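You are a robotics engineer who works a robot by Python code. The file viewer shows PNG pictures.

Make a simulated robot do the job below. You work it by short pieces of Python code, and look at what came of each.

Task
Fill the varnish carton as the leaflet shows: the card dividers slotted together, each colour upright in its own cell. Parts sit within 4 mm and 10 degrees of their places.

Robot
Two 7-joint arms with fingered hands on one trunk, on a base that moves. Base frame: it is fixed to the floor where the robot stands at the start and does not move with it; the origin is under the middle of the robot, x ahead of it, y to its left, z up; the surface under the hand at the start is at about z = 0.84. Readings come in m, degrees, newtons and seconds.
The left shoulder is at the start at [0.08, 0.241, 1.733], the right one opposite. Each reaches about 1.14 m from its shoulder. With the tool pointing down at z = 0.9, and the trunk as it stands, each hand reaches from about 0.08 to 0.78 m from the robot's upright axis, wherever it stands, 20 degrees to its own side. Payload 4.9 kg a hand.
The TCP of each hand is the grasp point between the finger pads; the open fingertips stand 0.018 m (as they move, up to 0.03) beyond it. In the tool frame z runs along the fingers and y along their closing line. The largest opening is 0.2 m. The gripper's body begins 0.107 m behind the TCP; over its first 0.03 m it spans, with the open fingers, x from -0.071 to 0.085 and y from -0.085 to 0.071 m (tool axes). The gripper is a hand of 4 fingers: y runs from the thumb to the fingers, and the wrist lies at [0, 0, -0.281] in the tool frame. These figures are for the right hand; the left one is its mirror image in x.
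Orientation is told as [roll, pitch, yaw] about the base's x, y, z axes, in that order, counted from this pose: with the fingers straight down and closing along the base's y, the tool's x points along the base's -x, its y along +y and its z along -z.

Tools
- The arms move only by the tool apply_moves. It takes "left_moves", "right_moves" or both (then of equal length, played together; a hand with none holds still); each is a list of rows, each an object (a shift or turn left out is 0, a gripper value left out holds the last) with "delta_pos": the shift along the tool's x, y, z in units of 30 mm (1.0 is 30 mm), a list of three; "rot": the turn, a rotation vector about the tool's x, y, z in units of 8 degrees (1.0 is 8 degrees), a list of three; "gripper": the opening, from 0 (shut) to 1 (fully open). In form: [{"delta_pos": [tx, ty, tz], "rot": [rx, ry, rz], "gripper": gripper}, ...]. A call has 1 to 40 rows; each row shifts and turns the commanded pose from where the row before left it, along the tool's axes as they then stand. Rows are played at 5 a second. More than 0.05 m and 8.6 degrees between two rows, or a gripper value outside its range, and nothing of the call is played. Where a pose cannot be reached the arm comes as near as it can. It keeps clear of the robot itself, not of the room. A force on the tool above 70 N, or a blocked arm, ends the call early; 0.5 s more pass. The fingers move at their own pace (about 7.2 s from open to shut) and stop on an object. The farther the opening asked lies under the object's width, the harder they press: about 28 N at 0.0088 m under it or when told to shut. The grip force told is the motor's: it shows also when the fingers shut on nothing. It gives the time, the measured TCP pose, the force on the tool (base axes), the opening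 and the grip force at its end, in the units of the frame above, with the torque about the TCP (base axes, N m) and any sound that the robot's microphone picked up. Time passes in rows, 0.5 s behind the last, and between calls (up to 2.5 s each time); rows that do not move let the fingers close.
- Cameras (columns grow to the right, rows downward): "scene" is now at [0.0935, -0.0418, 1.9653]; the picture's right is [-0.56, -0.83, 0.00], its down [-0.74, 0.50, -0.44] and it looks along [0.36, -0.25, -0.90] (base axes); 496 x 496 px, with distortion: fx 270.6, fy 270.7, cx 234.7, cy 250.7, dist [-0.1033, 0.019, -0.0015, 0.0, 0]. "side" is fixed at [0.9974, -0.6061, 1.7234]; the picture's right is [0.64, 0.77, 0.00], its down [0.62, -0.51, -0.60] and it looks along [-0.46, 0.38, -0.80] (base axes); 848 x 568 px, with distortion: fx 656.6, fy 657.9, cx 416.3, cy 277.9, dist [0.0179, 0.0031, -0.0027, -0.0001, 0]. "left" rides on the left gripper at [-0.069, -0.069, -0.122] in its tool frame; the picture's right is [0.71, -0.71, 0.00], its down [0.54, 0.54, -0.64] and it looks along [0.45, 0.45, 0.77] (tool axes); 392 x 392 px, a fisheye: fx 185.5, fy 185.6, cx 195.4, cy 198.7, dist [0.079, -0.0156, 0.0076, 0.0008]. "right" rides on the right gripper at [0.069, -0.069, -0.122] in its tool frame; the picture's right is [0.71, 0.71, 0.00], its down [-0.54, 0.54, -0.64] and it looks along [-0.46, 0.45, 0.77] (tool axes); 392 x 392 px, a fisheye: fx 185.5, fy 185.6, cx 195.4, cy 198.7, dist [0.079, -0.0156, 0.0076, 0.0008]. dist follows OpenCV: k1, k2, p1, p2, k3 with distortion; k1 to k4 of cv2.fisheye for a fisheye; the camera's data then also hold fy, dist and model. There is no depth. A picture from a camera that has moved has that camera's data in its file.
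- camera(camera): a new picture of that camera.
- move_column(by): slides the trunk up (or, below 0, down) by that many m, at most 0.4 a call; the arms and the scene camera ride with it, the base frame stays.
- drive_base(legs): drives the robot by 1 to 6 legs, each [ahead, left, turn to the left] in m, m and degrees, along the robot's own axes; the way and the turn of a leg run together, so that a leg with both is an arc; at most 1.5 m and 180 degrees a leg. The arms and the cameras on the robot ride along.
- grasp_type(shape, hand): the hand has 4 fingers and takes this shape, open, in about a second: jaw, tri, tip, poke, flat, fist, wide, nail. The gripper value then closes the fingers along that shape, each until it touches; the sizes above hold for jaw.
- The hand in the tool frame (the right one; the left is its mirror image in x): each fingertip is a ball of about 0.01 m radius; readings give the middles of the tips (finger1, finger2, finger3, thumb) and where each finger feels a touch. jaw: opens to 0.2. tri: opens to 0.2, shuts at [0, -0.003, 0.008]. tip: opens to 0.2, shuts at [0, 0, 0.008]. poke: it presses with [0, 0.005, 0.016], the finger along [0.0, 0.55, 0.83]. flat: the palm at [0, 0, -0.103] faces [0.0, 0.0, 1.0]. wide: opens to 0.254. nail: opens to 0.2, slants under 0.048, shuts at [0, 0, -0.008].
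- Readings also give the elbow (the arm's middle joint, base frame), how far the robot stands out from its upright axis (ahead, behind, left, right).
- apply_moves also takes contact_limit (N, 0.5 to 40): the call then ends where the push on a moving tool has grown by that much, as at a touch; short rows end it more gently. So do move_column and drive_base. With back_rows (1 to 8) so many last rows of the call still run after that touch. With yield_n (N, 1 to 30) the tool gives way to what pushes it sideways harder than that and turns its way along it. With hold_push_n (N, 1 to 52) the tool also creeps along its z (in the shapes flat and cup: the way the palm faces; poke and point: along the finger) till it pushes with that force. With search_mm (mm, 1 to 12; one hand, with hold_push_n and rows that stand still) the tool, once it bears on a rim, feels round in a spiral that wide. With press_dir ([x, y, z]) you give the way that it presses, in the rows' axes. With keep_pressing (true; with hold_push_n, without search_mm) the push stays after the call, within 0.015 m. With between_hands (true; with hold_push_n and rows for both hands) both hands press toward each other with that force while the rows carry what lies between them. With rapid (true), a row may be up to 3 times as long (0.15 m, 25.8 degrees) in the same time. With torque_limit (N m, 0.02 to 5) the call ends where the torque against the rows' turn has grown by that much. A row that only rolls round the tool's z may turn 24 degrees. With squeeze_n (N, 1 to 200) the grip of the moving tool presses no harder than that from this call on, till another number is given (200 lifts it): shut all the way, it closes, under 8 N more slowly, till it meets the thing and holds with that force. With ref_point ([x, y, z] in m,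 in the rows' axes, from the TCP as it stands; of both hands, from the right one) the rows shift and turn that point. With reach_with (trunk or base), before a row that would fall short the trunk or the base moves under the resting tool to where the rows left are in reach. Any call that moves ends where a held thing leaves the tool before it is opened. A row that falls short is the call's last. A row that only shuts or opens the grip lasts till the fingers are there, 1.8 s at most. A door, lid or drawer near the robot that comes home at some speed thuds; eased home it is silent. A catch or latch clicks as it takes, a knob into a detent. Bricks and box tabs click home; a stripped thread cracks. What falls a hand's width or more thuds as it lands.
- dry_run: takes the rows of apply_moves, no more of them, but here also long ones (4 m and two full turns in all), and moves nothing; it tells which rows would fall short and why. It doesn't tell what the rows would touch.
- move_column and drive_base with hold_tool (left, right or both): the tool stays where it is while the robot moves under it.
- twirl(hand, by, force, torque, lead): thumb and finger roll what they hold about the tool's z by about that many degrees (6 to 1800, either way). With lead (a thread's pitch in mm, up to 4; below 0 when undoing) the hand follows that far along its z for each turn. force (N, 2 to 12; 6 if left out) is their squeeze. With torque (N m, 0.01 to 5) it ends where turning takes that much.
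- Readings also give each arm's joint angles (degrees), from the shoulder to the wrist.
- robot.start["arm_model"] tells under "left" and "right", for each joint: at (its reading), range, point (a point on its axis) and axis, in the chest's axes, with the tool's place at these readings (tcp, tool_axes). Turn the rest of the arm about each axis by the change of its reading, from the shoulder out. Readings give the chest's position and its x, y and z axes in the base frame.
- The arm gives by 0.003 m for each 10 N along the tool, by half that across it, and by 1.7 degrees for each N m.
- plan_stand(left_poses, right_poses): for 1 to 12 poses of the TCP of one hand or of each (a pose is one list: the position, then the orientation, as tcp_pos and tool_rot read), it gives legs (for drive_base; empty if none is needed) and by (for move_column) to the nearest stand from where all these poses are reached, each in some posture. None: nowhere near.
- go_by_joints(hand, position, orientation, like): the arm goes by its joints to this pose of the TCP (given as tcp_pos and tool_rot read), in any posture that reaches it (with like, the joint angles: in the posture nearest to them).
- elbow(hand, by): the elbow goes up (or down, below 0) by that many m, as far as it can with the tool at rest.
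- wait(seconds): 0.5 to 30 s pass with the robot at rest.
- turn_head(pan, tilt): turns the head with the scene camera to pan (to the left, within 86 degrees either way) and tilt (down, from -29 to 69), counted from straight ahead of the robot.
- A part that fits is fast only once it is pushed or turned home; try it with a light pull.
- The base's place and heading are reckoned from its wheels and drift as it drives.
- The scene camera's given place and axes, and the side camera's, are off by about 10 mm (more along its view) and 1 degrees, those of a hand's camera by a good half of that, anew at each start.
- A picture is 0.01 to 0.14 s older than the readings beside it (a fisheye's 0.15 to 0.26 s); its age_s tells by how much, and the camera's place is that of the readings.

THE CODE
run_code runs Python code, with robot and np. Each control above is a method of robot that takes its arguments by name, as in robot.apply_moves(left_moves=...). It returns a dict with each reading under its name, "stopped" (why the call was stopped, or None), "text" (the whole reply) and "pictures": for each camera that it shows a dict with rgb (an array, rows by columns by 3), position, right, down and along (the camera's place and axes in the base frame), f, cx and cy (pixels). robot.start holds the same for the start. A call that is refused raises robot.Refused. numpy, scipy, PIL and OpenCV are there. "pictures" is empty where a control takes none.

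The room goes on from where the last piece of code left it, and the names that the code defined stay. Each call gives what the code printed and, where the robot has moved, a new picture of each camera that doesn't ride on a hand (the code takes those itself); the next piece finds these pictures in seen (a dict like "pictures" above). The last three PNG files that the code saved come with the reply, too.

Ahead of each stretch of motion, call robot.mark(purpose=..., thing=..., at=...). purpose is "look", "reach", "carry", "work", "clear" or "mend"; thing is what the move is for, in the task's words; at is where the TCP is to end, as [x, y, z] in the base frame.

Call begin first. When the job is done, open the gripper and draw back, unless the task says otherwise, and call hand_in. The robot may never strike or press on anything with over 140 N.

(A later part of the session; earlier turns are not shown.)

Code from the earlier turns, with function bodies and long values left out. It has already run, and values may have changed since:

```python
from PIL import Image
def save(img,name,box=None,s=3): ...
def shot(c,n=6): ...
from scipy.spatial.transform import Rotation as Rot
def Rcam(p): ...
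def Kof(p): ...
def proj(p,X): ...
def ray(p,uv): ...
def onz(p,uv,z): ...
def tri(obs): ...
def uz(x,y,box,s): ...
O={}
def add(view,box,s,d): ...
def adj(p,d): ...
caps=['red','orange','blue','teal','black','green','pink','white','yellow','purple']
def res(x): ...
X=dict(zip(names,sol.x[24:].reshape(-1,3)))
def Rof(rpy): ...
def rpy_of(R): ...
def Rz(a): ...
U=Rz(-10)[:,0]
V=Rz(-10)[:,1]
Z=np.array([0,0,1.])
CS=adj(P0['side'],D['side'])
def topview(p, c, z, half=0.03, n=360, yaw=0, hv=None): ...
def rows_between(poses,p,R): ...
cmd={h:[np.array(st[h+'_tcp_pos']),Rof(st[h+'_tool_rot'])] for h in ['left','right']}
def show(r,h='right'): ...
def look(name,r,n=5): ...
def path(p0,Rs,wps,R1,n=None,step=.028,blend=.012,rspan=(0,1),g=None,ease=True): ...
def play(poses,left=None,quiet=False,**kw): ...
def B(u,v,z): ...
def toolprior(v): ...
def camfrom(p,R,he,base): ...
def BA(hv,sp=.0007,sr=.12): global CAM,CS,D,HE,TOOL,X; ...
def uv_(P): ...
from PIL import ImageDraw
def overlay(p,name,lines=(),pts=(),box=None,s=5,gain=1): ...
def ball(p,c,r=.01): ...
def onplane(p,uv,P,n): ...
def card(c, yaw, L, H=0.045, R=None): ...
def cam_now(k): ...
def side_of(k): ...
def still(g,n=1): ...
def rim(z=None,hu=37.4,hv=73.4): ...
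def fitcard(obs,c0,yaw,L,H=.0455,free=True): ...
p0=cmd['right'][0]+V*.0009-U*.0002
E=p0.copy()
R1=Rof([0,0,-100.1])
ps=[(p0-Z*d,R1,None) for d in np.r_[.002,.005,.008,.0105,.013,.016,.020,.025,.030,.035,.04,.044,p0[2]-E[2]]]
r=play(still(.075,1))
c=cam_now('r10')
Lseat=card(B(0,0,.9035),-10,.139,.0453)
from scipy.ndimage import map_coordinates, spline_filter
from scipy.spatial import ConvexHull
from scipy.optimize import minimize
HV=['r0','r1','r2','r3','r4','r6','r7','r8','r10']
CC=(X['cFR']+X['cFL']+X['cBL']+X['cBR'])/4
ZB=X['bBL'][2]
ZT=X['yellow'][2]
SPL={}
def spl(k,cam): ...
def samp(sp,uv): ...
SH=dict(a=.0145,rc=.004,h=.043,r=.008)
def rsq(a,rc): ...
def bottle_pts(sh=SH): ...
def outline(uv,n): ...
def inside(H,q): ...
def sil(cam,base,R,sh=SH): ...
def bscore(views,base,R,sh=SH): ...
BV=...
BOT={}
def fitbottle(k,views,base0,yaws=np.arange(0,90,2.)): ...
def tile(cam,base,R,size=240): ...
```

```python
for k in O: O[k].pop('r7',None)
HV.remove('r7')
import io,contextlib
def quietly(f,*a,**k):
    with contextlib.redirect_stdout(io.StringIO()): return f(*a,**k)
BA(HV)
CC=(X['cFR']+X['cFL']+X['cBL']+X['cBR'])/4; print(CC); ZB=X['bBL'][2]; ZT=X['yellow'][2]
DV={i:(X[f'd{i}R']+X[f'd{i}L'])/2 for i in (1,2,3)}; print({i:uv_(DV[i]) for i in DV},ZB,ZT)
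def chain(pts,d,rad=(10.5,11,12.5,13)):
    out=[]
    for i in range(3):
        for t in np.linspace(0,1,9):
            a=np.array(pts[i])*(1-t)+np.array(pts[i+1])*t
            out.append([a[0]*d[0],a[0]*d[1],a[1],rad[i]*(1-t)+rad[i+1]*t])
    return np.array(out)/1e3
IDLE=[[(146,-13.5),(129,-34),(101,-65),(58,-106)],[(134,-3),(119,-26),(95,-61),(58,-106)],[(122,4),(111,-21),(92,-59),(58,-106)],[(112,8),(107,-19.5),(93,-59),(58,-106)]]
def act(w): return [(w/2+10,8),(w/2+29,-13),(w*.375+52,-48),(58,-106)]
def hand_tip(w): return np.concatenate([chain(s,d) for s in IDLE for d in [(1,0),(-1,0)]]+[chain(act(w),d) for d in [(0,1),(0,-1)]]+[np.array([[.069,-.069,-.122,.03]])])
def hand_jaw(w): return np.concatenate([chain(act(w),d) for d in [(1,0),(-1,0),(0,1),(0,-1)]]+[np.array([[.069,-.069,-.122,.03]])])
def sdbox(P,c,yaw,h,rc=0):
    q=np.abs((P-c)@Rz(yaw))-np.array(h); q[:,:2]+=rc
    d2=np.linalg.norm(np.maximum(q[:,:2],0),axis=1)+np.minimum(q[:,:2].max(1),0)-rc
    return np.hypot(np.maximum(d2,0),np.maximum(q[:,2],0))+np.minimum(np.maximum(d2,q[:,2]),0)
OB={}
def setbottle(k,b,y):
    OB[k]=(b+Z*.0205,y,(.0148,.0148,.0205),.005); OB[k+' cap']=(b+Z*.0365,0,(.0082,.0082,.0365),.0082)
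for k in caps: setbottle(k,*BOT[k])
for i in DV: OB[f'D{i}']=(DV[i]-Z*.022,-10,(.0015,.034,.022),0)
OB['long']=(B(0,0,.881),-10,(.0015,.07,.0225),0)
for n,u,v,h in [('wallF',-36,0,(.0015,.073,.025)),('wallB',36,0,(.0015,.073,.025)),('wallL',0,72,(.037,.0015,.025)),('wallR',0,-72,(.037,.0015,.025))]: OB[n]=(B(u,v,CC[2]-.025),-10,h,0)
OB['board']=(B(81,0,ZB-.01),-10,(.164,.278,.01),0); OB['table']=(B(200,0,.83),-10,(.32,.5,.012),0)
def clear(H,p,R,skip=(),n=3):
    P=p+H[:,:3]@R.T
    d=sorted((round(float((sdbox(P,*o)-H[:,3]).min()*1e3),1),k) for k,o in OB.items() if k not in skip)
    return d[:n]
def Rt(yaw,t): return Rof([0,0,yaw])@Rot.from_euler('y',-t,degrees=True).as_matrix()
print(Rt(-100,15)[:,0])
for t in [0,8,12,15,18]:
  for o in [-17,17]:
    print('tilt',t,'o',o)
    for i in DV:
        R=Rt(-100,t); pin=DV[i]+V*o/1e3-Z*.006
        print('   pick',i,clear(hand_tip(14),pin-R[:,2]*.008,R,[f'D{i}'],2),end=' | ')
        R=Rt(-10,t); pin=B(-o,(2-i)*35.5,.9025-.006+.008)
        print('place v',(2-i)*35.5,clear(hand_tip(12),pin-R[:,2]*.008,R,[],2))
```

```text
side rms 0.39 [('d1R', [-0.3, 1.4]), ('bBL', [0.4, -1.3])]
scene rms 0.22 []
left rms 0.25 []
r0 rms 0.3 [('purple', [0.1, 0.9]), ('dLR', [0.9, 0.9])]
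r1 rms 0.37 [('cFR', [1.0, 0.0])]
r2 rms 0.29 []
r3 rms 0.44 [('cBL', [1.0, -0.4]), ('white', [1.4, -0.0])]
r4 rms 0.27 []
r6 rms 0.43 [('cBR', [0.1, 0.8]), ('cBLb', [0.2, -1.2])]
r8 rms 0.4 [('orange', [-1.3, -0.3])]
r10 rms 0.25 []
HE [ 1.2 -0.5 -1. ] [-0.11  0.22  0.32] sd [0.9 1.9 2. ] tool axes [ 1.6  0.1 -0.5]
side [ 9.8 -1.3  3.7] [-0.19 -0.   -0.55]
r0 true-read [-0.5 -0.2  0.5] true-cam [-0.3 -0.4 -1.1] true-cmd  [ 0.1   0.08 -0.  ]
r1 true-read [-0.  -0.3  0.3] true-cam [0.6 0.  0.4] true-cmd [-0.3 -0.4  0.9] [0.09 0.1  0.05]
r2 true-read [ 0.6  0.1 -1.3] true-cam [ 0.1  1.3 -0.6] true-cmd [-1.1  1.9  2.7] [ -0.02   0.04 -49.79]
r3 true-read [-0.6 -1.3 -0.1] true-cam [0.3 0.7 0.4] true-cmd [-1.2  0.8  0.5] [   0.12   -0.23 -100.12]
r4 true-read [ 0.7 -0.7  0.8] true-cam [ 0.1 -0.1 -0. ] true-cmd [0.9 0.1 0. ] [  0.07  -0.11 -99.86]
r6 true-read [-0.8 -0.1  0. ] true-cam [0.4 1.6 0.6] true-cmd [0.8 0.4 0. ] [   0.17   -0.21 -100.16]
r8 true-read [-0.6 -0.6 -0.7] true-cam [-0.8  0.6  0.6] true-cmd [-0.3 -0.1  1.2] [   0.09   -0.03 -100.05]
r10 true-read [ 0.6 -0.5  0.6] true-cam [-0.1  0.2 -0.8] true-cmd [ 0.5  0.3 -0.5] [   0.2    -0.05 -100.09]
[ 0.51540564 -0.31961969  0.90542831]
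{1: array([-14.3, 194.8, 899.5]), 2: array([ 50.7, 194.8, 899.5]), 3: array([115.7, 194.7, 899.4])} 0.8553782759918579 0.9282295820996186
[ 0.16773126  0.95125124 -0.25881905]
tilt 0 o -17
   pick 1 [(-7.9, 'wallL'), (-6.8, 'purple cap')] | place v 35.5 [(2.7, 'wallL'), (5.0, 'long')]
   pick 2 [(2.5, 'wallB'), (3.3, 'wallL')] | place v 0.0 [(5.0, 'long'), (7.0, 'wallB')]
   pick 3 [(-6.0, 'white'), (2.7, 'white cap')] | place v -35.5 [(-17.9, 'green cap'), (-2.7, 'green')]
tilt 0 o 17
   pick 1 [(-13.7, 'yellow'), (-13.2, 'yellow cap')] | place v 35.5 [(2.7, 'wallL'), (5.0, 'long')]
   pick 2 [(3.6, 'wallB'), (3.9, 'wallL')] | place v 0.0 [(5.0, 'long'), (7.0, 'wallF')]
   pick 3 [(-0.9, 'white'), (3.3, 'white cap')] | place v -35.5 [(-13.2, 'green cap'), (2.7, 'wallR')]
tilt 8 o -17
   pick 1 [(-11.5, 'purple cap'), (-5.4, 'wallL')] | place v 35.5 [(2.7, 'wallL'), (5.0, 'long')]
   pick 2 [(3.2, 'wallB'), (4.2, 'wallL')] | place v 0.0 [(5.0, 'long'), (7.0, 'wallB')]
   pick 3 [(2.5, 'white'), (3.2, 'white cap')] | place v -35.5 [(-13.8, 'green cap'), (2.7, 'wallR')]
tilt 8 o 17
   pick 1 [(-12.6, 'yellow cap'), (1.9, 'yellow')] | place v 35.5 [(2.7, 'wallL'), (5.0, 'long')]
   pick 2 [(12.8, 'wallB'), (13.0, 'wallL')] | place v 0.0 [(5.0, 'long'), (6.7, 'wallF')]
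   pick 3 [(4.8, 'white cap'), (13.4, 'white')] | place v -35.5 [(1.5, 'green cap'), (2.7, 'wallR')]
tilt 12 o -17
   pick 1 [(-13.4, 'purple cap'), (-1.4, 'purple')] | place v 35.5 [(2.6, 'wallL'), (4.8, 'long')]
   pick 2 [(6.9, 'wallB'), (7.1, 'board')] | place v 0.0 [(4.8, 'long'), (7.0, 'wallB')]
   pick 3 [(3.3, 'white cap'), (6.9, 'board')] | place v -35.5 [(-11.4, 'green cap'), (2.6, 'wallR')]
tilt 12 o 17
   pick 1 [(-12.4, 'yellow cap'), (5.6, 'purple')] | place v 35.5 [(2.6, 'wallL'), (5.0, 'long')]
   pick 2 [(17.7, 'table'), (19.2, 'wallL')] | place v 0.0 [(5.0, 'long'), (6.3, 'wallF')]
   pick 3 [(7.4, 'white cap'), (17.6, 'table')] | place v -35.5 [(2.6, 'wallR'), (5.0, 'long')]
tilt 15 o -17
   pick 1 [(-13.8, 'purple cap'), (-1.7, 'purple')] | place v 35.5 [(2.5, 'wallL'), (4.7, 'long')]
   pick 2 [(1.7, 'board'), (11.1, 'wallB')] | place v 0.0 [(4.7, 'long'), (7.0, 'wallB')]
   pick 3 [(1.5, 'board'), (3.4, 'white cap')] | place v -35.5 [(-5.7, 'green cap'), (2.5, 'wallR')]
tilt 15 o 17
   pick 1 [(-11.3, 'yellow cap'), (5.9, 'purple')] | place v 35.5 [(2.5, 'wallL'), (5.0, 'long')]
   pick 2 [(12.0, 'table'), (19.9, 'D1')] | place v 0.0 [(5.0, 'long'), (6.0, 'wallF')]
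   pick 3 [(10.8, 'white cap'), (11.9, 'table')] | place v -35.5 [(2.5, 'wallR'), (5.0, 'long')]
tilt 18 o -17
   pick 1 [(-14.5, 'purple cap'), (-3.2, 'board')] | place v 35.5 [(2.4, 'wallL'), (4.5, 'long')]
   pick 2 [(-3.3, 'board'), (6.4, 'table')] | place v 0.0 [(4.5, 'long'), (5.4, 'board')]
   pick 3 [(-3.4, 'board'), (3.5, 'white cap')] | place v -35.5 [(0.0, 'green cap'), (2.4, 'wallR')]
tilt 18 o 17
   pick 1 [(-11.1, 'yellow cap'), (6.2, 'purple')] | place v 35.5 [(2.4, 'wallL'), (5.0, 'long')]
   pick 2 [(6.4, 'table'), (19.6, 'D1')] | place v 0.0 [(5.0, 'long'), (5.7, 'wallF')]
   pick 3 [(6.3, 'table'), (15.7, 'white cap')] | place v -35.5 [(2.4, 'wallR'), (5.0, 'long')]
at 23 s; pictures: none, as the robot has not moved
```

```python
def hand_tip(w,states=(0,1,2,3)): return np.concatenate([chain(IDLE[s],d) for s in states for d in [(1,0),(-1,0)]]+[chain(act(w),d) for d in [(0,1),(0,-1)]]+[np.array([[.069,-.069,-.122,.03]])])
for t in [-15,-8,0,8,15,18]:
  for o in [-20,-12,0,8,13,17,20]:
    R=Rt(-100,t); pin=DV[1]+V*o/1e3-Z*.006
    print(t,o,[clear(hand_tip(12,(s,)),pin-R[:,2]*.008,R,['D1'],1)[0] for s in range(4)])
```

```text
-15 -20 [(1.8, 'long'), (1.6, 'long'), (-3.8, 'wallL'), (-6.7, 'wallL')]
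-15 -12 [(-3.4, 'purple cap'), (-3.6, 'wallL'), (-11.1, 'wallL'), (-12.1, 'wallL')]
-15 0 [(-13.9, 'purple cap'), (-13.9, 'purple cap'), (-13.9, 'purple cap'), (-13.9, 'purple cap')]
-15 8 [(-13.8, 'purple cap'), (-13.8, 'purple cap'), (-13.8, 'purple cap'), (-13.8, 'purple cap')]
-15 13 [(-12.1, 'wallL'), (-11.4, 'purple cap'), (-11.4, 'purple cap'), (-14.0, 'yellow')]
-15 17 [(-12.1, 'wallL'), (-8.2, 'purple cap'), (-12.6, 'yellow'), (-17.0, 'yellow')]
-15 20 [(-11.8, 'wallL'), (-10.3, 'yellow cap'), (-14.9, 'yellow'), (-19.2, 'yellow')]
-8 -20 [(1.0, 'purple cap'), (1.0, 'purple cap'), (-1.3, 'wallL'), (-5.5, 'wallL')]
-8 -12 [(-7.0, 'purple cap'), (-7.0, 'purple cap'), (-8.9, 'wallL'), (-12.0, 'wallL')]
-8 0 [(-15.3, 'purple cap'), (-15.3, 'purple cap'), (-15.3, 'purple cap'), (-15.3, 'purple cap')]
-8 8 [(-12.3, 'purple cap'), (-12.3, 'purple cap'), (-12.3, 'purple cap'), (-12.3, 'purple cap')]
-8 13 [(-7.5, 'wallL'), (-10.4, 'wallL'), (-8.2, 'yellow cap'), (-12.7, 'yellow')]
-8 17 [(-10.4, 'wallL'), (-6.4, 'wallL'), (-12.0, 'yellow cap'), (-15.6, 'yellow')]
-8 20 [(-11.7, 'wallL'), (-9.1, 'yellow cap'), (-13.5, 'yellow cap'), (-17.7, 'yellow')]
0 -20 [(-3.7, 'purple cap'), (-3.7, 'purple cap'), (-3.7, 'purple cap'), (-5.3, 'wallL')]
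0 -12 [(-11.7, 'purple cap'), (-11.7, 'purple cap'), (-11.7, 'purple cap'), (-12.0, 'wallL')]
0 0 [(-13.7, 'purple cap'), (-13.7, 'purple cap'), (-13.7, 'purple cap'), (-13.7, 'purple cap')]
0 8 [(-7.6, 'purple cap'), (-8.8, 'wallL'), (-7.6, 'purple cap'), (-7.8, 'yellow')]
0 13 [(-2.6, 'purple cap'), (-10.2, 'wallL'), (-7.2, 'yellow cap'), (-11.2, 'yellow')]
0 17 [(0.1, 'wallL'), (-6.2, 'wallL'), (-10.1, 'yellow cap'), (-13.7, 'yellow')]
0 20 [(-0.8, 'wallL'), (-5.0, 'yellow cap'), (-12.6, 'yellow cap'), (-14.0, 'yellow cap')]
8 -20 [(-8.5, 'purple cap'), (-8.5, 'purple cap'), (-8.5, 'purple cap'), (-8.5, 'purple cap')]
8 -12 [(-13.8, 'purple cap'), (-13.8, 'purple cap'), (-13.8, 'purple cap'), (-13.8, 'purple cap')]
8 0 [(-10.8, 'purple cap'), (-10.8, 'purple cap'), (-10.8, 'purple cap'), (-10.8, 'purple cap')]
8 8 [(-2.9, 'purple cap'), (-2.9, 'purple cap'), (-2.9, 'purple cap'), (-5.3, 'yellow cap')]
8 13 [(2.1, 'purple cap'), (2.1, 'purple cap'), (-4.3, 'yellow cap'), (-10.0, 'yellow cap')]
8 17 [(5.7, 'purple'), (3.0, 'yellow cap'), (-7.2, 'yellow cap'), (-12.6, 'yellow cap')]
8 20 [(7.8, 'purple'), (0.8, 'yellow cap'), (-10.0, 'yellow cap'), (-14.1, 'yellow cap')]
15 -20 [(-12.5, 'purple cap'), (-12.5, 'purple cap'), (-12.5, 'purple cap'), (-12.5, 'purple cap')]
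15 -12 [(-15.3, 'purple cap'), (-15.3, 'purple cap'), (-15.3, 'purple cap'), (-15.3, 'purple cap')]
15 0 [(-7.0, 'purple cap'), (-7.0, 'purple cap'), (-7.0, 'purple cap'), (-7.0, 'purple cap')]
15 8 [(-0.2, 'purple'), (-0.2, 'purple'), (-0.2, 'purple'), (-4.7, 'yellow cap')]
15 13 [(3.5, 'purple'), (3.5, 'purple'), (-0.3, 'yellow cap'), (-9.0, 'yellow cap')]
15 17 [(6.5, 'purple'), (6.5, 'purple'), (-3.3, 'yellow cap'), (-11.3, 'yellow cap')]
15 20 [(8.7, 'purple'), (7.5, 'yellow cap'), (-5.6, 'yellow cap'), (-13.6, 'yellow cap')]
18 -20 [(-14.1, 'purple cap'), (-14.1, 'purple cap'), (-14.1, 'purple cap'), (-14.1, 'purple cap')]
18 -12 [(-15.1, 'purple cap'), (-15.1, 'purple cap'), (-15.1, 'purple cap'), (-15.1, 'purple cap')]
18 0 [(-5.6, 'purple cap'), (-5.6, 'purple cap'), (-5.6, 'purple cap'), (-5.6, 'purple cap')]
18 8 [(0.0, 'purple'), (0.0, 'purple'), (0.0, 'purple'), (-3.9, 'yellow cap')]
18 13 [(3.8, 'purple'), (3.8, 'purple'), (1.9, 'yellow cap'), (-7.8, 'yellow cap')]
18 17 [(6.8, 'purple'), (6.8, 'purple'), (-1.1, 'yellow cap'), (-11.1, 'yellow cap')]
18 20 [(9.0, 'purple'), (9.0, 'purple'), (-3.0, 'yellow cap'), (-11.1, 'yellow cap')]
at 23 s; pictures: none, as the robot has not moved
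```

```python
print([uv_(onz(CAM['r10'],uz(*q,(90,50),5.5),.9025)) for q in [(662,681),(498,815),(380,915)]])
print([uv_(onplane(CS,uz(*q,(465,298),13),X['dLR']+U*.0013,U)) for q in [(393,975),(657,852),(925,708)]])
def pathclear(H,ps,skip=()): return min((clear(H,q[0],q[1],skip,1)[0],i) for i,q in enumerate(ps))
RP=Rt(-100,15)
def dgrasp(i): return DV[i]+V*.017-Z*.006-U*.0008-RP[:,2]*.008
G=dgrasp(2)
ps=path(*cmd['right'],[cmd['right'][0]+Z*.05,G+Z*.065,G+Z*.022],RP,rspan=(.15,.85),g=.07)
ps2=path(G+Z*.022,RP,[G],RP,n=3)
print(len(ps),pathclear(hand_tip(14,(0,)),ps+ps2,['D2','long']))
robot.mark(purpose='reach',thing='cross card divider',at=G.tolist())
r=play(ps+ps2); print(r['right_fingertips'],r.get('right_touch'))
v=look('r11',r); c=cam_now('r11'); p,R=TOOL['r11']
tips=[p+R@t for t in r['right_fingertips']]
Dc=card(DV[2],-10,.0675,.044)
overlay(c,'a.png',[Dc]+[ball(c,t) for t in tips],tips,(110,100,290,260),7,1.6)
overlay(side_of('r11'),'b.png',[Dc]+[ball(CS,t) for t in tips],tips,(380,220,560,370),7,1.3)
```

```text
[array([  0.4,  36.6, 902.5]), array([  0.4,  -1.9, 902.5]), array([  0.8, -36.3, 902.5])]
[array([181.9, 139. , 879.1]), array([181.9, 174.9, 876. ]), array([181.9, 211.5, 877.7])]
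13 ((7.5, 'wallF'), 0)
26.5 stop: None | pos [0.6022, -0.1165, 0.9014] rot [-0.1, -15.3, -100.0] F [-0.1, 0.1, 0.8] M [0.01, -0.02, 0.0] open 0.0151 grip 0.1
   meas-cmd mm [0.5 1.2 0.1] cmd rot [   0.  -15. -100.]
    ["right joints allow a turn about the tool's z of: [140.0, -210.0]"]
[[0.1449, -0.0003, -0.0111], [0.0003, 0.0173, 0.0083], [-0.1438, 0.0001, -0.0112], [0.0001, -0.0172, 0.0077]] None
at 27 s; pictures: scene, side, a.png, b.png
```

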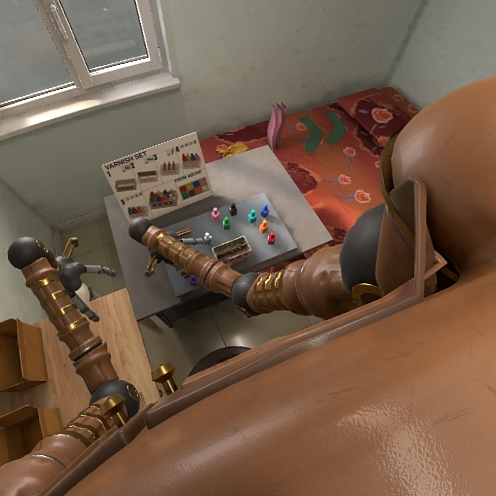

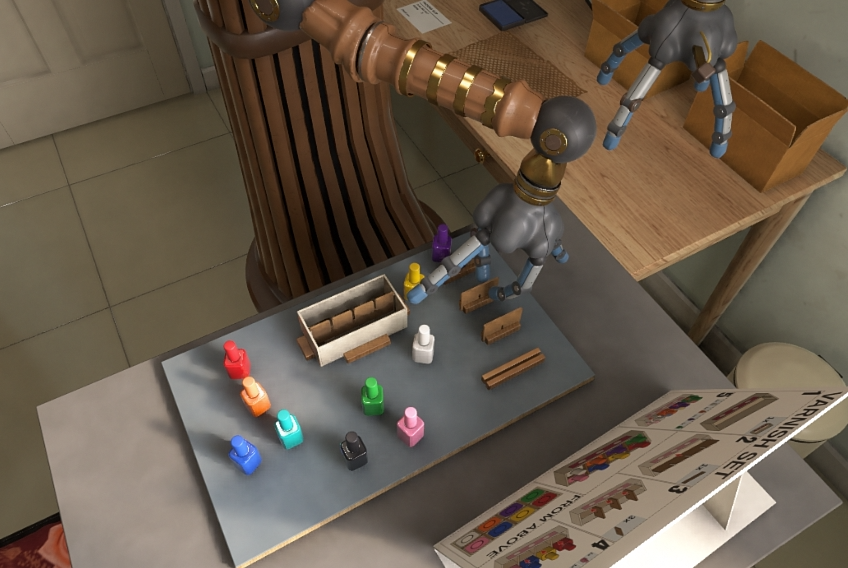

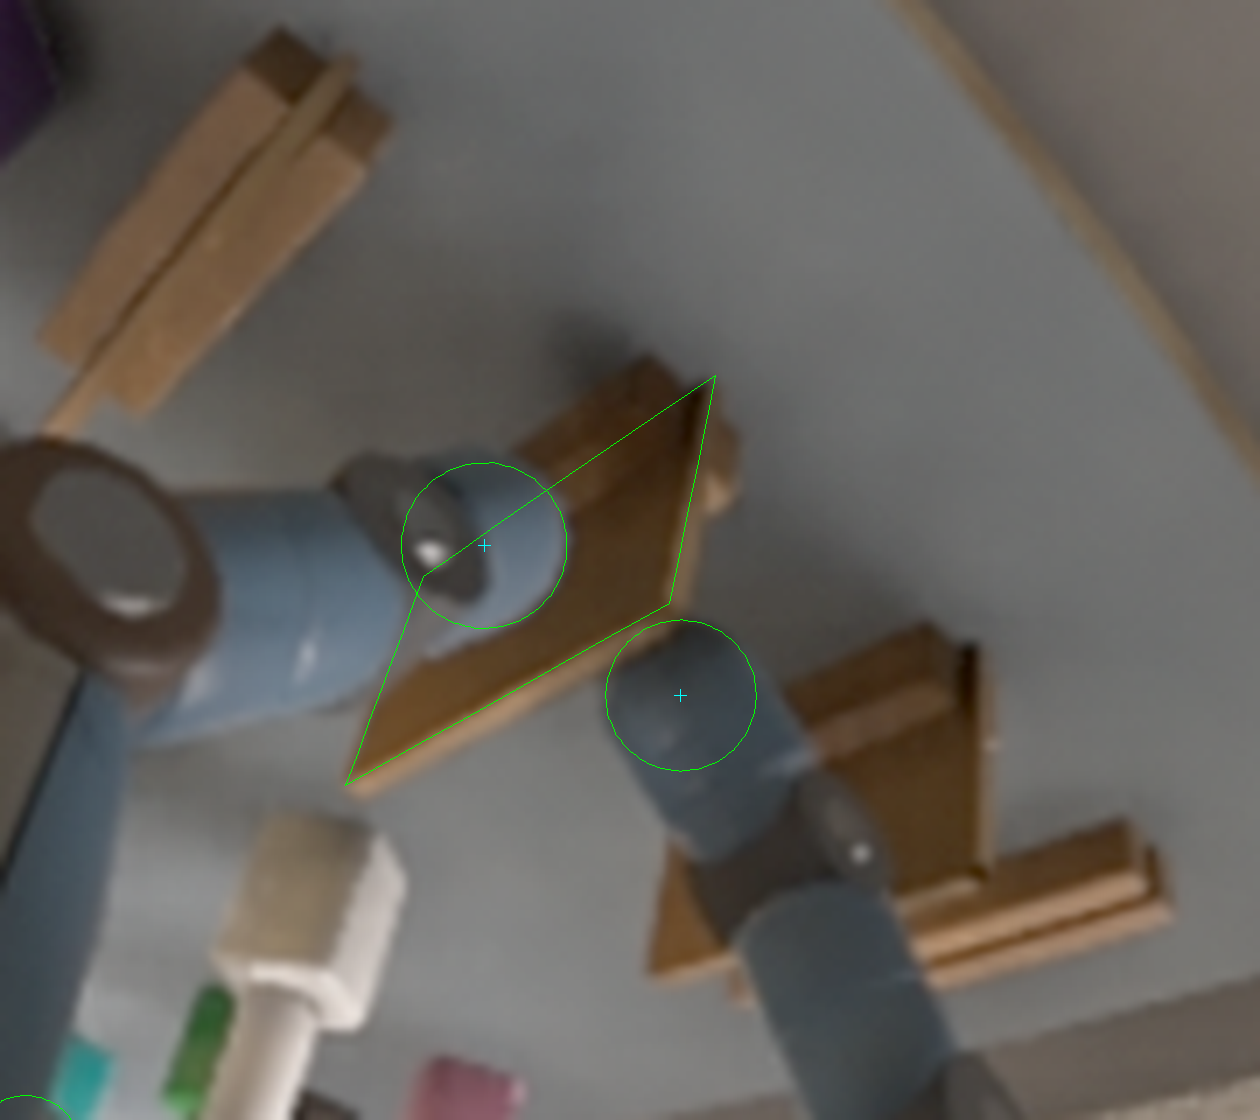

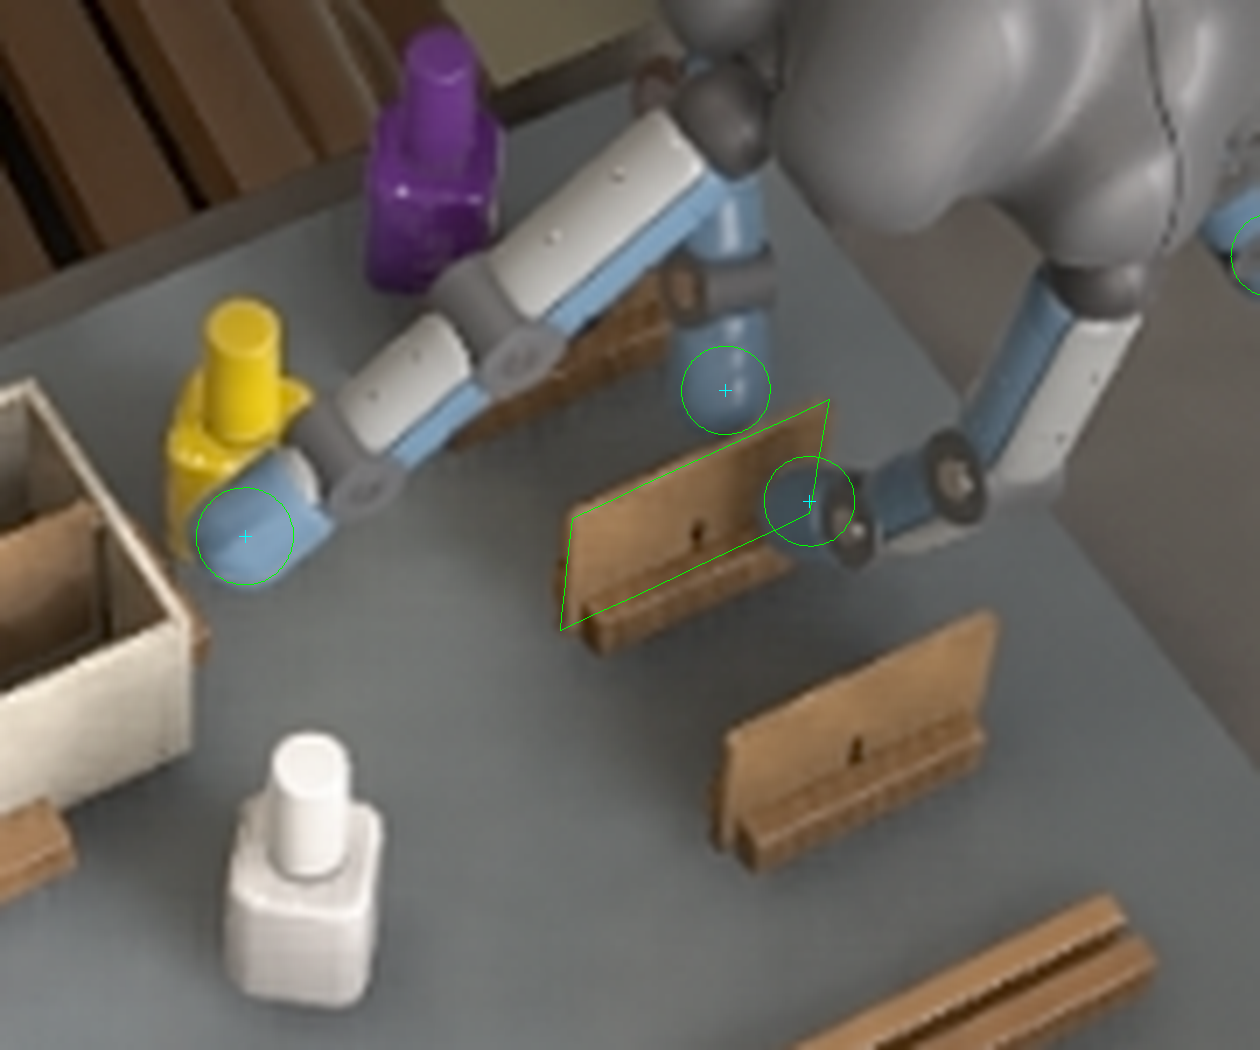

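```python
RQ=Rt(-10,15)
def carry_div(i,vs,sq=15):
    p0,Rs=cmd['right']; ct=Rs.T@(DV[i]-p0); ct[1]=.0012
    pts=np.array([[*(ct+Rs.T@(V*a-Z*b)),.002] for a in np.linspace(-.034,.034,9) for b in (.02,.044)])
    A=B(0,vs,.9585)-RQ@ct
    OB.pop(f'D{i}',None)
    up=[(p0+Z*d,Rs,0.) for d in (.006,.018)]
    ps=path(up[-1][0],Rs,[p0+Z*.095,A+Z*.035,A],RQ,rspan=(.17,.87),step=.026,blend=.011)
    print(len(ps),pathclear(np.r_[hand_tip(3),pts],ps[1:]))
    robot.mark(purpose='carry',thing='cross card divider',at=(A-Z*.05).tolist())
    return still(0.,1)+up+ps+[ps[-1]],ct
def checkdiv(name,r,ct):
    v=look(name,r); c=cam_now(name); p,R=TOOL[name]; print(uv_(p),uv_(cmd['right'][0]),rpy_of(R))
    overlay(c,'a.png',[],[],(120,100,300,260),8,1.4)
    overlay(c,'b.png',[rim(),card(p+R@ct,80,.0675,.044)],[X[k] for k in caps],None,3,1.4)
    overlay(side_of(name),'c.png',[],[],(290,260,415,372),11,1.2)
ps,ct=carry_div(2,0)
print(robot.dry_run(right_moves=rows_between(ps,*cmd['right']))['text'])
r=play(ps,squeeze_n=15); print(r['right_fingertips'],r.get('right_touch'))
checkdiv('r12',r,ct)
```

```text
19 ((7.1, 'wallB'), 17)
every row is in reach
right fingertips at the last pose, as now bent (base frame): [[0.357, -0.292, 0.934], [0.502, -0.301, 0.953], [0.631, -0.341, 1.009], [0.496, -0.334, 0.953]]
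31.7 stop: None | pos [0.4982, -0.3165, 0.96] rot [-0.2, -15.0, -10.0] F [0.1, 0.3, 0.0] M [-0.01, 0.01, 0.01] open 0.0016 grip 14.9
   meas-cmd mm [ 1.8  1.  -0.2] cmd rot [  0. -15. -10.]
    ["right joints allow a turn about the tool's z of: [270.0, -90.0]"]
[[0.1164, 0.0009, 0.0061], [0.0, 0.0088, 0.0073], [-0.1157, 0.0008, 0.0053], [0.0002, -0.0088, 0.0072]] [None, [0.0001, 0.0016, 0.0071], None, [-0.0001, -0.0004, 0.0074]]
[-18.2  -0.8 960.5] [-19.1  -1.2 960.2] [ -0.18830697 -15.00340675 -10.04418176]
at 32 s; pictures: scene, side, a.png, b.png, c.png
```

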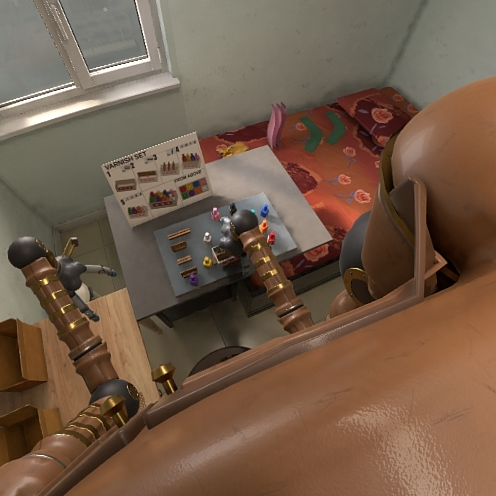

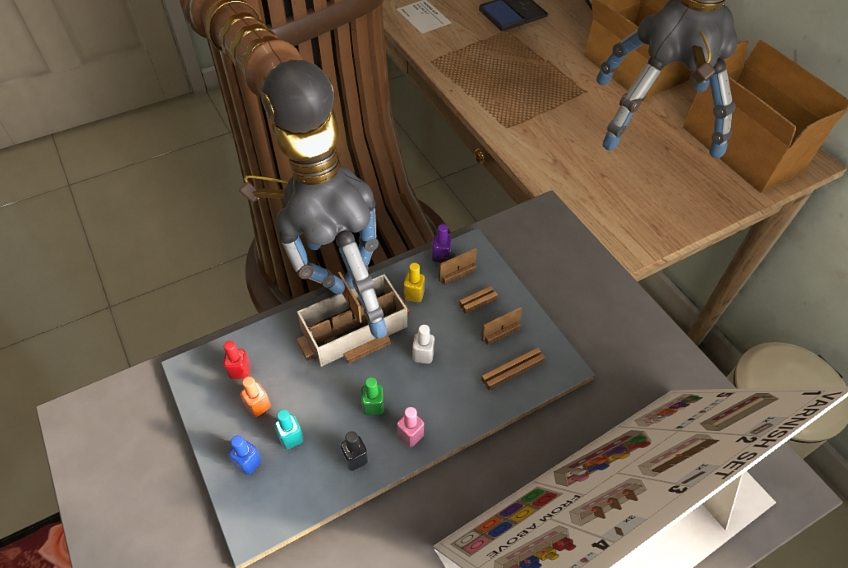

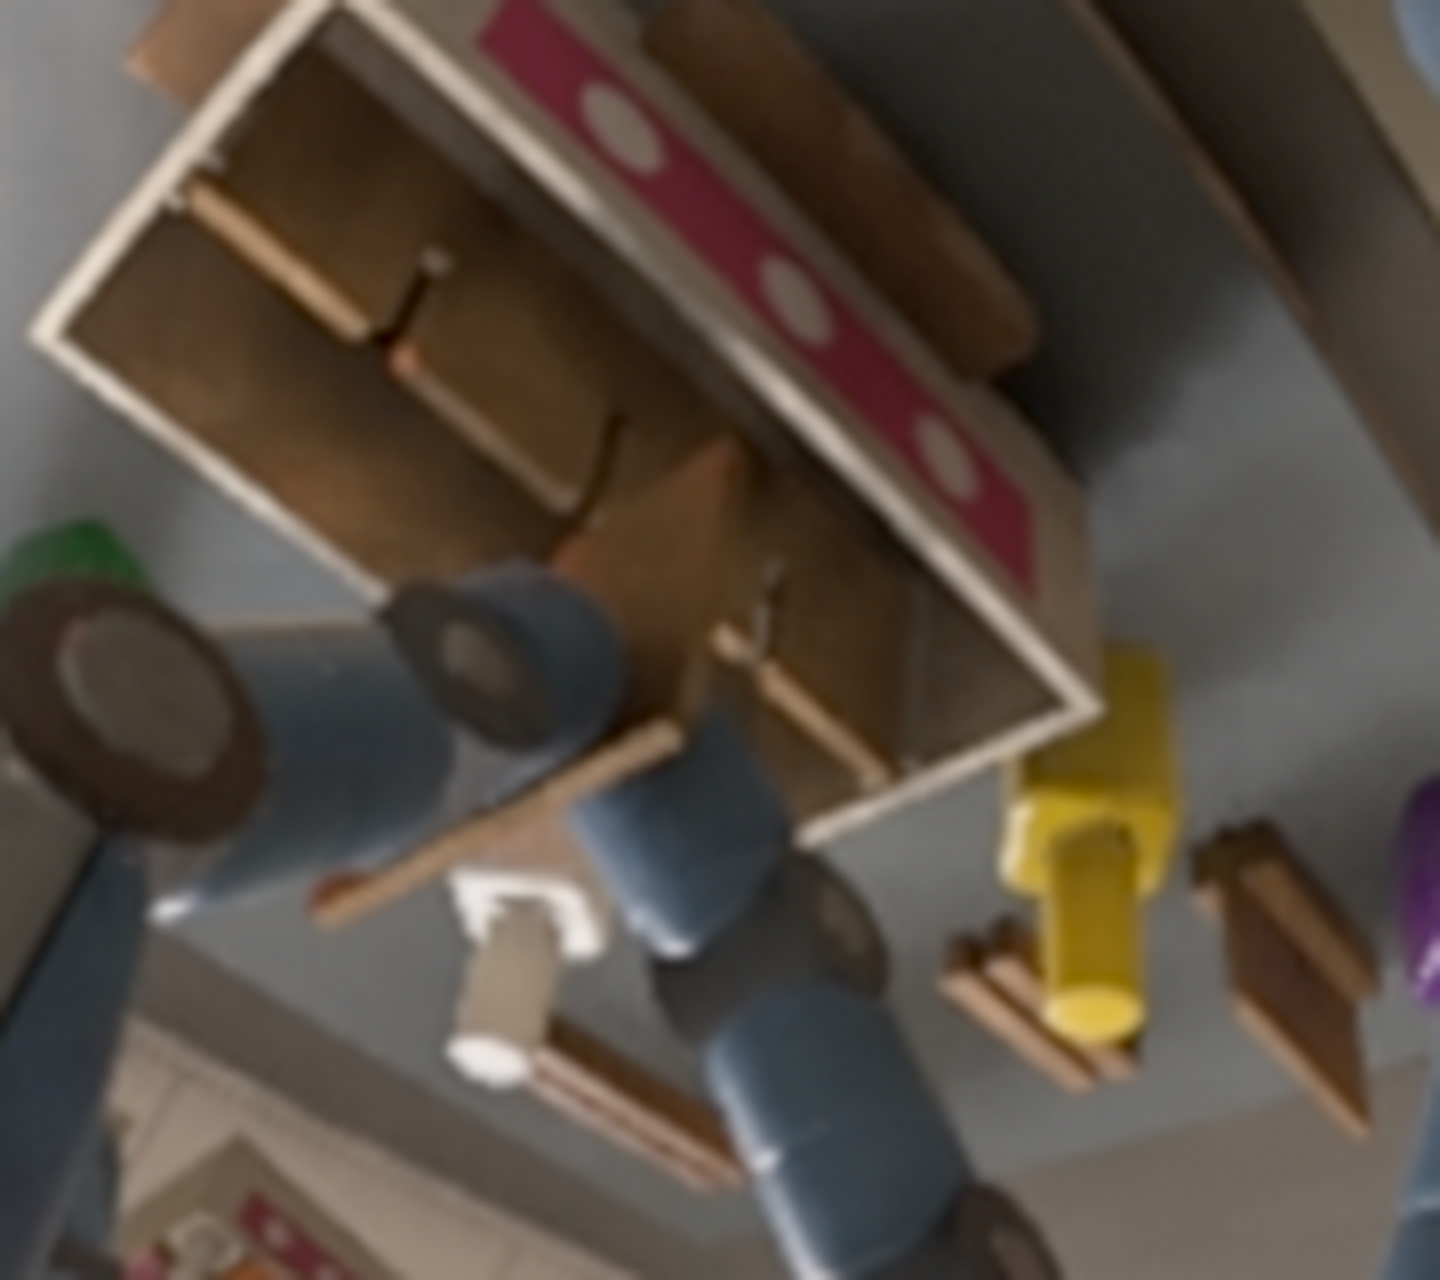

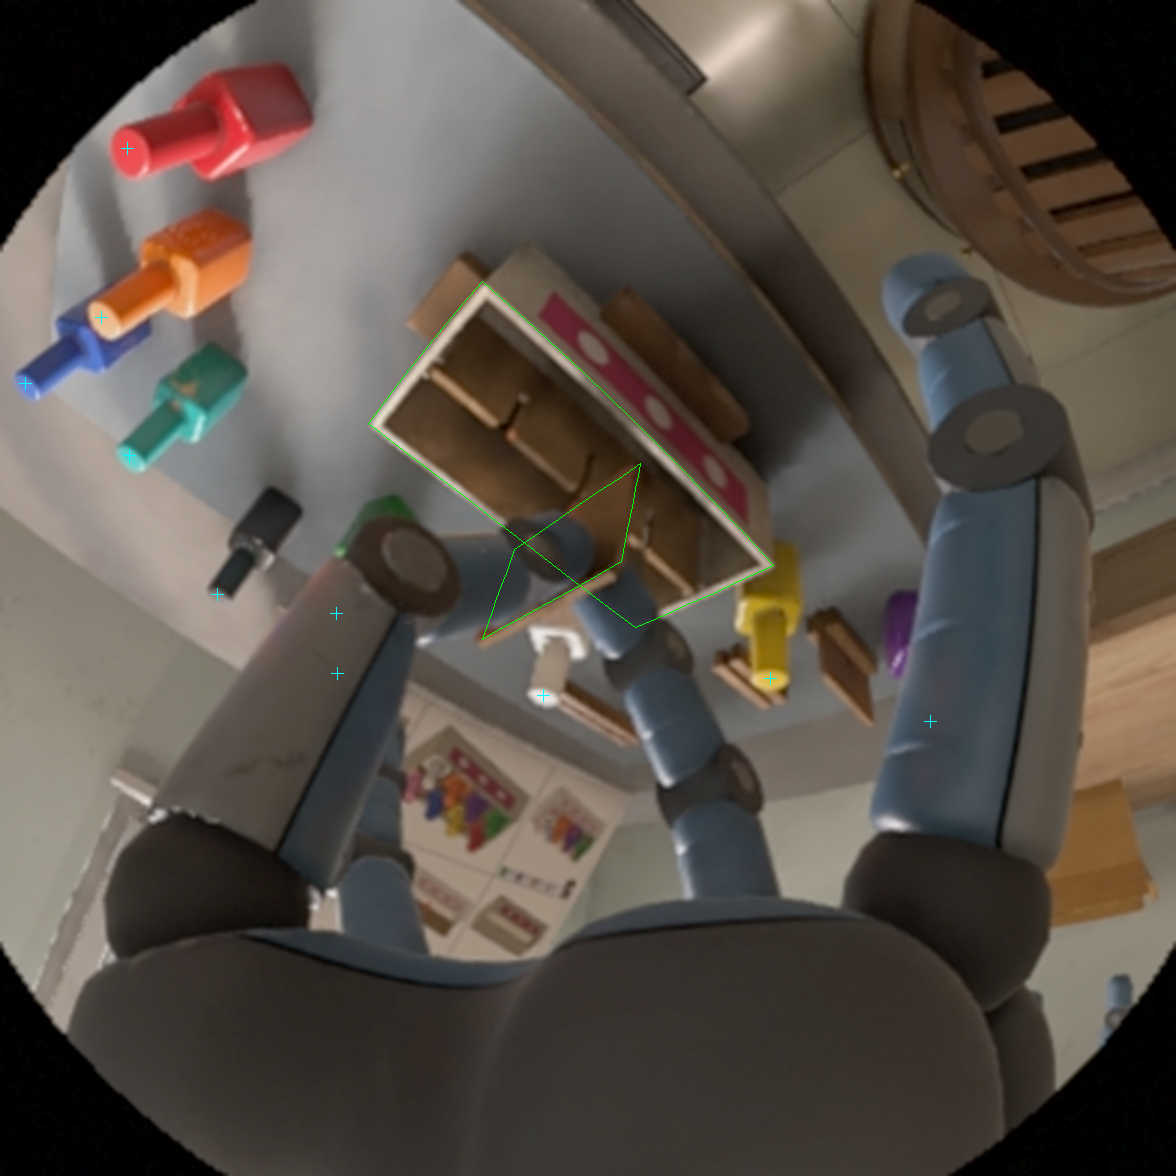

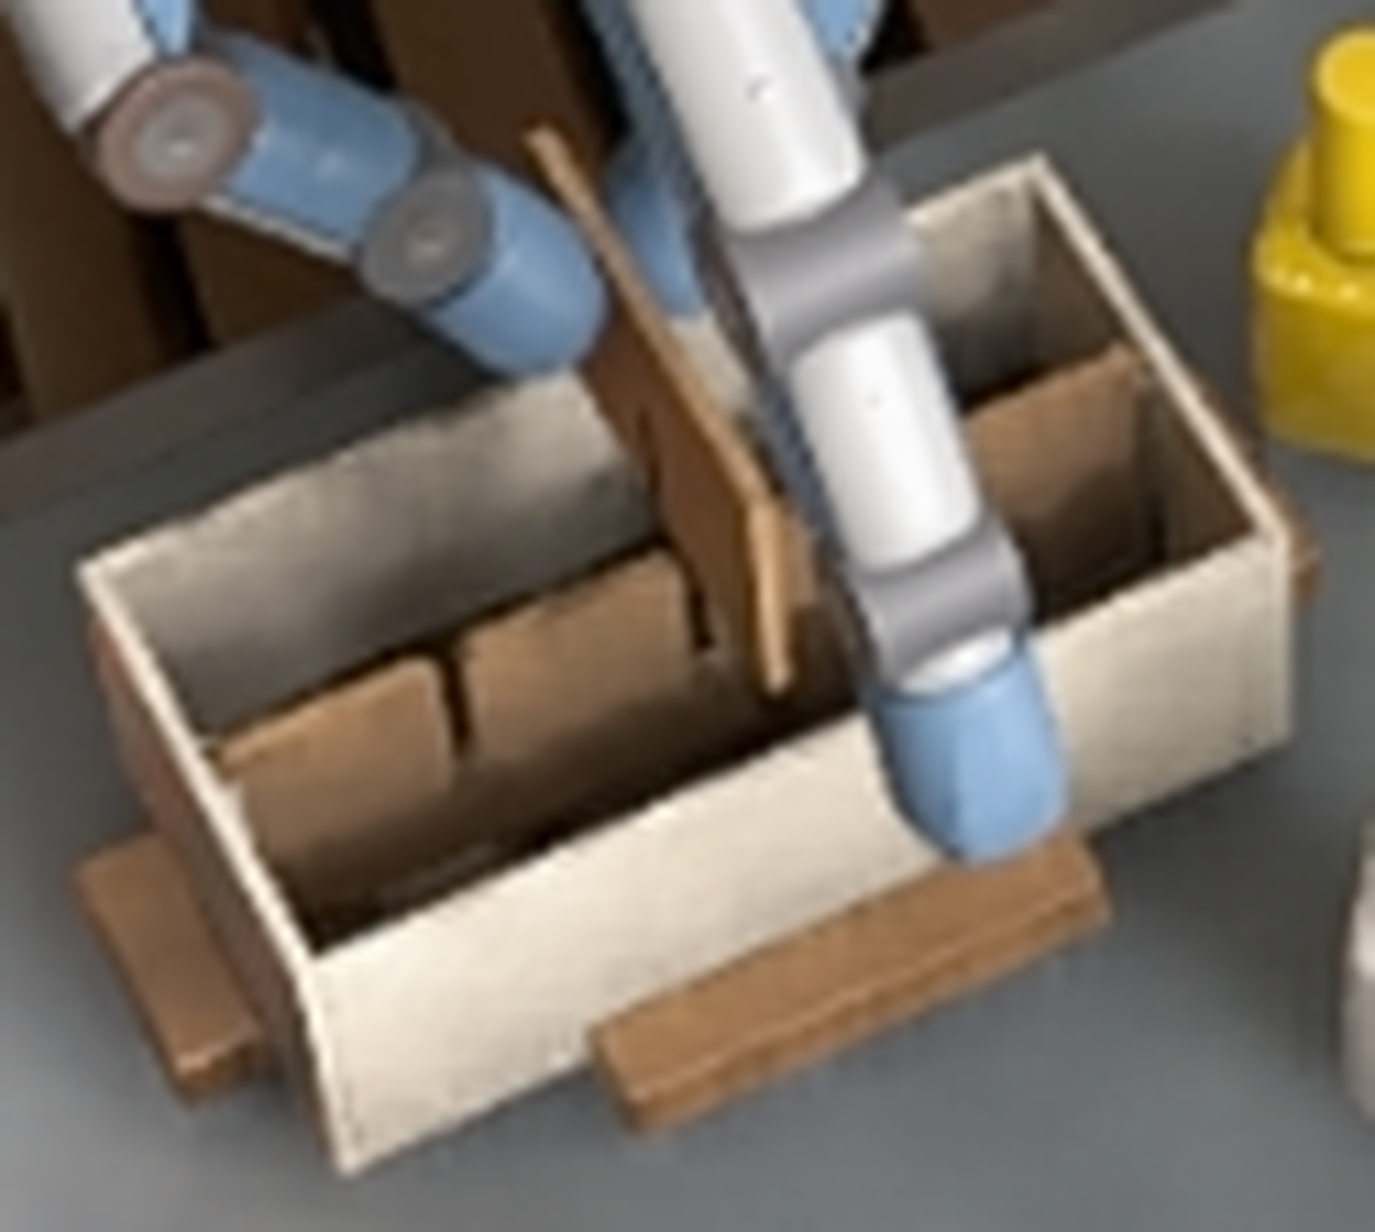

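```python
add('r12',(120,100),8,dict(cBR=(27,335),cFL=(1105,710),yellow=(1095,1012),white=(492,1060),d1L=(1365,1135)))
add('r12',(0,0),3,dict(cFR=(484,283),red=(129,151),orange=(104,319),blue=(28,385),teal=(132,455)))
add('r11',(110,100),7,dict(d2R=(352,793),d2L=(677,609),d3L=(984,878),d3R=(650,975)))
HV+=['r11','r12']; BA(HV)
CC=(X['cFR']+X['cFL']+X['cBL']+X['cBR'])/4; print(CC); ZB=X['bBL'][2]; ZT=X['yellow'][2]
DV={i:(X[f'd{i}R']+X[f'd{i}L'])/2 for i in (1,2,3)}; print({i:uv_(DV[i]) for i in DV},ZB,ZT)
def fitdiv(c,hand,side,vs):
    obs=[(c,k,uz(*q,(120,100),8)) for k,q in hand]+[(CS,k,uz(*q,(290,260),11)) for k,q in side]
    return fitcard(obs,B(0,vs,.9585),80,.068,.0445)
Q=fitdiv(CAM['r12'],[((0,1,0),(673,733)),((0,-1,0),(318,917)),((0,1,1),(738,443))],[((0,1,0),(535,130)),((0,-1,0),(762,500)),((0,-1,1),(780,690))],0)
print(uv_(TOOL['r12'][0]),uv_(cmd['right'][0]))
print([uv_(onz(CAM['r12'],uz(*q,(120,100),8),CC[2]-.0025)) for q in [(192,190),(362,333),(402,366),(568,503),(722,632),(772,682),(880,780)]])
```

```text
side rms 0.39 [('cBR', [-0.4, 0.8]), ('d1R', [-0.3, 1.4]), ('bBL', [0.3, -1.3])]
scene rms 0.22 []
left rms 0.25 []
r0 rms 0.3 [('purple', [0.1, 0.9]), ('dLR', [0.9, 0.9])]
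r1 rms 0.38 [('cFR', [1.1, 0.1])]
r2 rms 0.29 []
r3 rms 0.45 [('cBL', [1.1, -0.4]), ('white', [1.4, -0.0])]
r4 rms 0.3 []
r6 rms 0.45 [('cBR', [0.2, 0.8]), ('cBLb', [0.2, -1.3])]
r8 rms 0.39 [('orange', [-1.3, -0.3])]
r10 rms 0.26 []
r11 rms 0.44 []
r12 rms 0.19 []
HE [ 1.3 -0.4 -1.2] [-0.11  0.2   0.32] sd [0.8 1.3 1.5] tool axes [ 1.7  0.2 -0.7]
side [ 9.6 -1.5  3.5] [-0.2   0.02 -0.53]
r0 true-read [-0.4 -0.   0.5] true-cam [-0.3 -0.2 -1.1] true-cmd  [ 0.11  0.07 -0.01]
r1 true-read [ 0.1 -0.1  0.2] true-cam [0.7 0.2 0.3] true-cmd [-0.2 -0.2  0.8] [0.1  0.1  0.05]
r2 true-read [ 0.8  0.2 -1.3] true-cam [ 0.2  1.3 -0.6] true-cmd [-1.   1.9  2.7] [ -0.01   0.05 -49.8 ]
r3 true-read [-0.4 -1.3 -0.2] true-cam [0.5 0.7 0.4] true-cmd [-1.   0.8  0.4] [   0.13   -0.22 -100.13]
r4 true-read [ 0.9 -0.8  0.8] true-cam [ 0.3 -0.2  0. ] true-cmd [1.1 0.  0. ] [  0.07  -0.1  -99.84]
r6 true-read [-0.6 -0.1  0. ] true-cam [0.5 1.6 0.6] true-cmd [1.  0.4 0. ] [   0.17   -0.21 -100.16]
r8 true-read [-0.5 -0.5 -0.6] true-cam [-0.7  0.7  0.7] true-cmd [-0.3  0.   1.3] [   0.1    -0.   -100.06]
r10 true-read [ 0.6 -0.4  0.7] true-cam [-0.1  0.3 -0.8] true-cmd [ 0.5  0.4 -0.4] [   0.2    -0.05 -100.09]
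r11 true-read [ 0.3 -1.2 -0.3] true-cam [-1.6  1.  -0.3] true-cmd [ 0.7 -0.  -0.2] [ -0.19 -15.24 -99.99]
r12 true-read [-1.2 -1.1  0.7] true-cam [ 0.6  0.4 -0.3] true-cmd [ 0.6 -0.1  0.4] [ -0.25 -15.03 -10.06]
[ 0.51550363 -0.31944313  0.90556778]
{1: array([-14. , 194.8, 899.9]), 2: array([ 50.9, 194.9, 899.9]), 3: array([115.8, 194.6, 899.8])} 0.8555829218284879 0.9283837796136294
res [ 0.  -0.3 -0.3  0.1  0.   0.   0.1 -0.2  0.3  0.2 -0.1 -0.2] rot [2.22 0.56 0.61] L,H 0.06662351905302695 0.045241635673974955
[[ 34.3  -1.  961.5]
 [-32.3  -1.7 964.1]
 [-34.   -2.2 918.9]
 [ 32.6  -1.5 916.3]]
[-18.5  -1.4 960.7] [-19.1  -1.4 960.2]
[array([  1.5, -68. , 903.1]), array([  1.8, -39.1, 903.1]), array([  1.8, -32.2, 903.1]), array([  1.3,  -1.8, 903.1]), array([  0.8,  29.4, 903.1]), array([  1.7,  41.7, 903.1]), array([  2.1,  69. , 903.1])]
at 32 s; pictures: none, as the robot has not moved
```

```python
def insert_div(Q,u,vs,ztop=.9085,lim=2.5):
    ey=Q[1]-Q[0]; ey/=np.linalg.norm(ey); ez=Q[0]-Q[3]; ez/=np.linalg.norm(ez); Rc=np.c_[np.cross(ey,ez),ey,ez]
    dR=Rz(80)@Rc.T; top=(Q[0]+Q[1])/2
    p0,Rs=cmd['right']; p1=B(u,vs,top[2])+dR@(p0-top); R1=dR@Rs; dep=top[2]-ztop
    ds=[.002,.005,.008,.011,.014,.017,.021,.026,.031,.035,.039,.044,.049,.054]; ds=[d for d in ds if d<dep-.002]+[dep]
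    ps=[(p1-Z*d,R1,None) for d in ds]
    print(uv_(p1)-uv_(p0),rpy_of(R1),clear(hand_tip(10),*ps[-1][:2]))
    robot.mark(purpose='carry',thing='cross card divider',at=ps[-1][0].tolist())
    r=play(ps,contact_limit=lim); print(r['right_fingertips'],r.get('right_touch')); return r
r=insert_div(Q,.3,.1)
v=look('r13',r); c=cam_now('r13')
overlay(c,'a.png',[],[],(100,90,320,280),6,1.4)
overlay(side_of('r13'),'c.png',[],[],(290,260,415,400),9,1.2)
```

```text
[-0.6  1.7 -0.7] [  0.6030376  -17.21131232 -10.78021136] [(2.9, 'wallF'), (5.2, 'long'), (12.3, 'table')]
34.9 stop: None | pos [0.497, -0.314, 0.9053] rot [0.4, -17.2, -10.7] F [-0.9, 0.3, 0.4] M [0.02, 0.0, -0.04] open 0.0016 grip 15.4
   meas-cmd mm [0.9 1.7 0.1] cmd rot [  0.6 -17.2 -10.8]
    ["right joints allow a turn about the tool's z of: [310.0, -90.0]"]
[[0.1164, 0.0009, 0.0061], [0.0, 0.0088, 0.0073], [-0.1157, 0.0008, 0.0053], [0.0002, -0.0088, 0.0072]] [None, [0.0002, 0.0021, 0.0068], None, [0.0003, -0.001, 0.0071]]
at 35 s; pictures: scene, side, a.png, c.png
```

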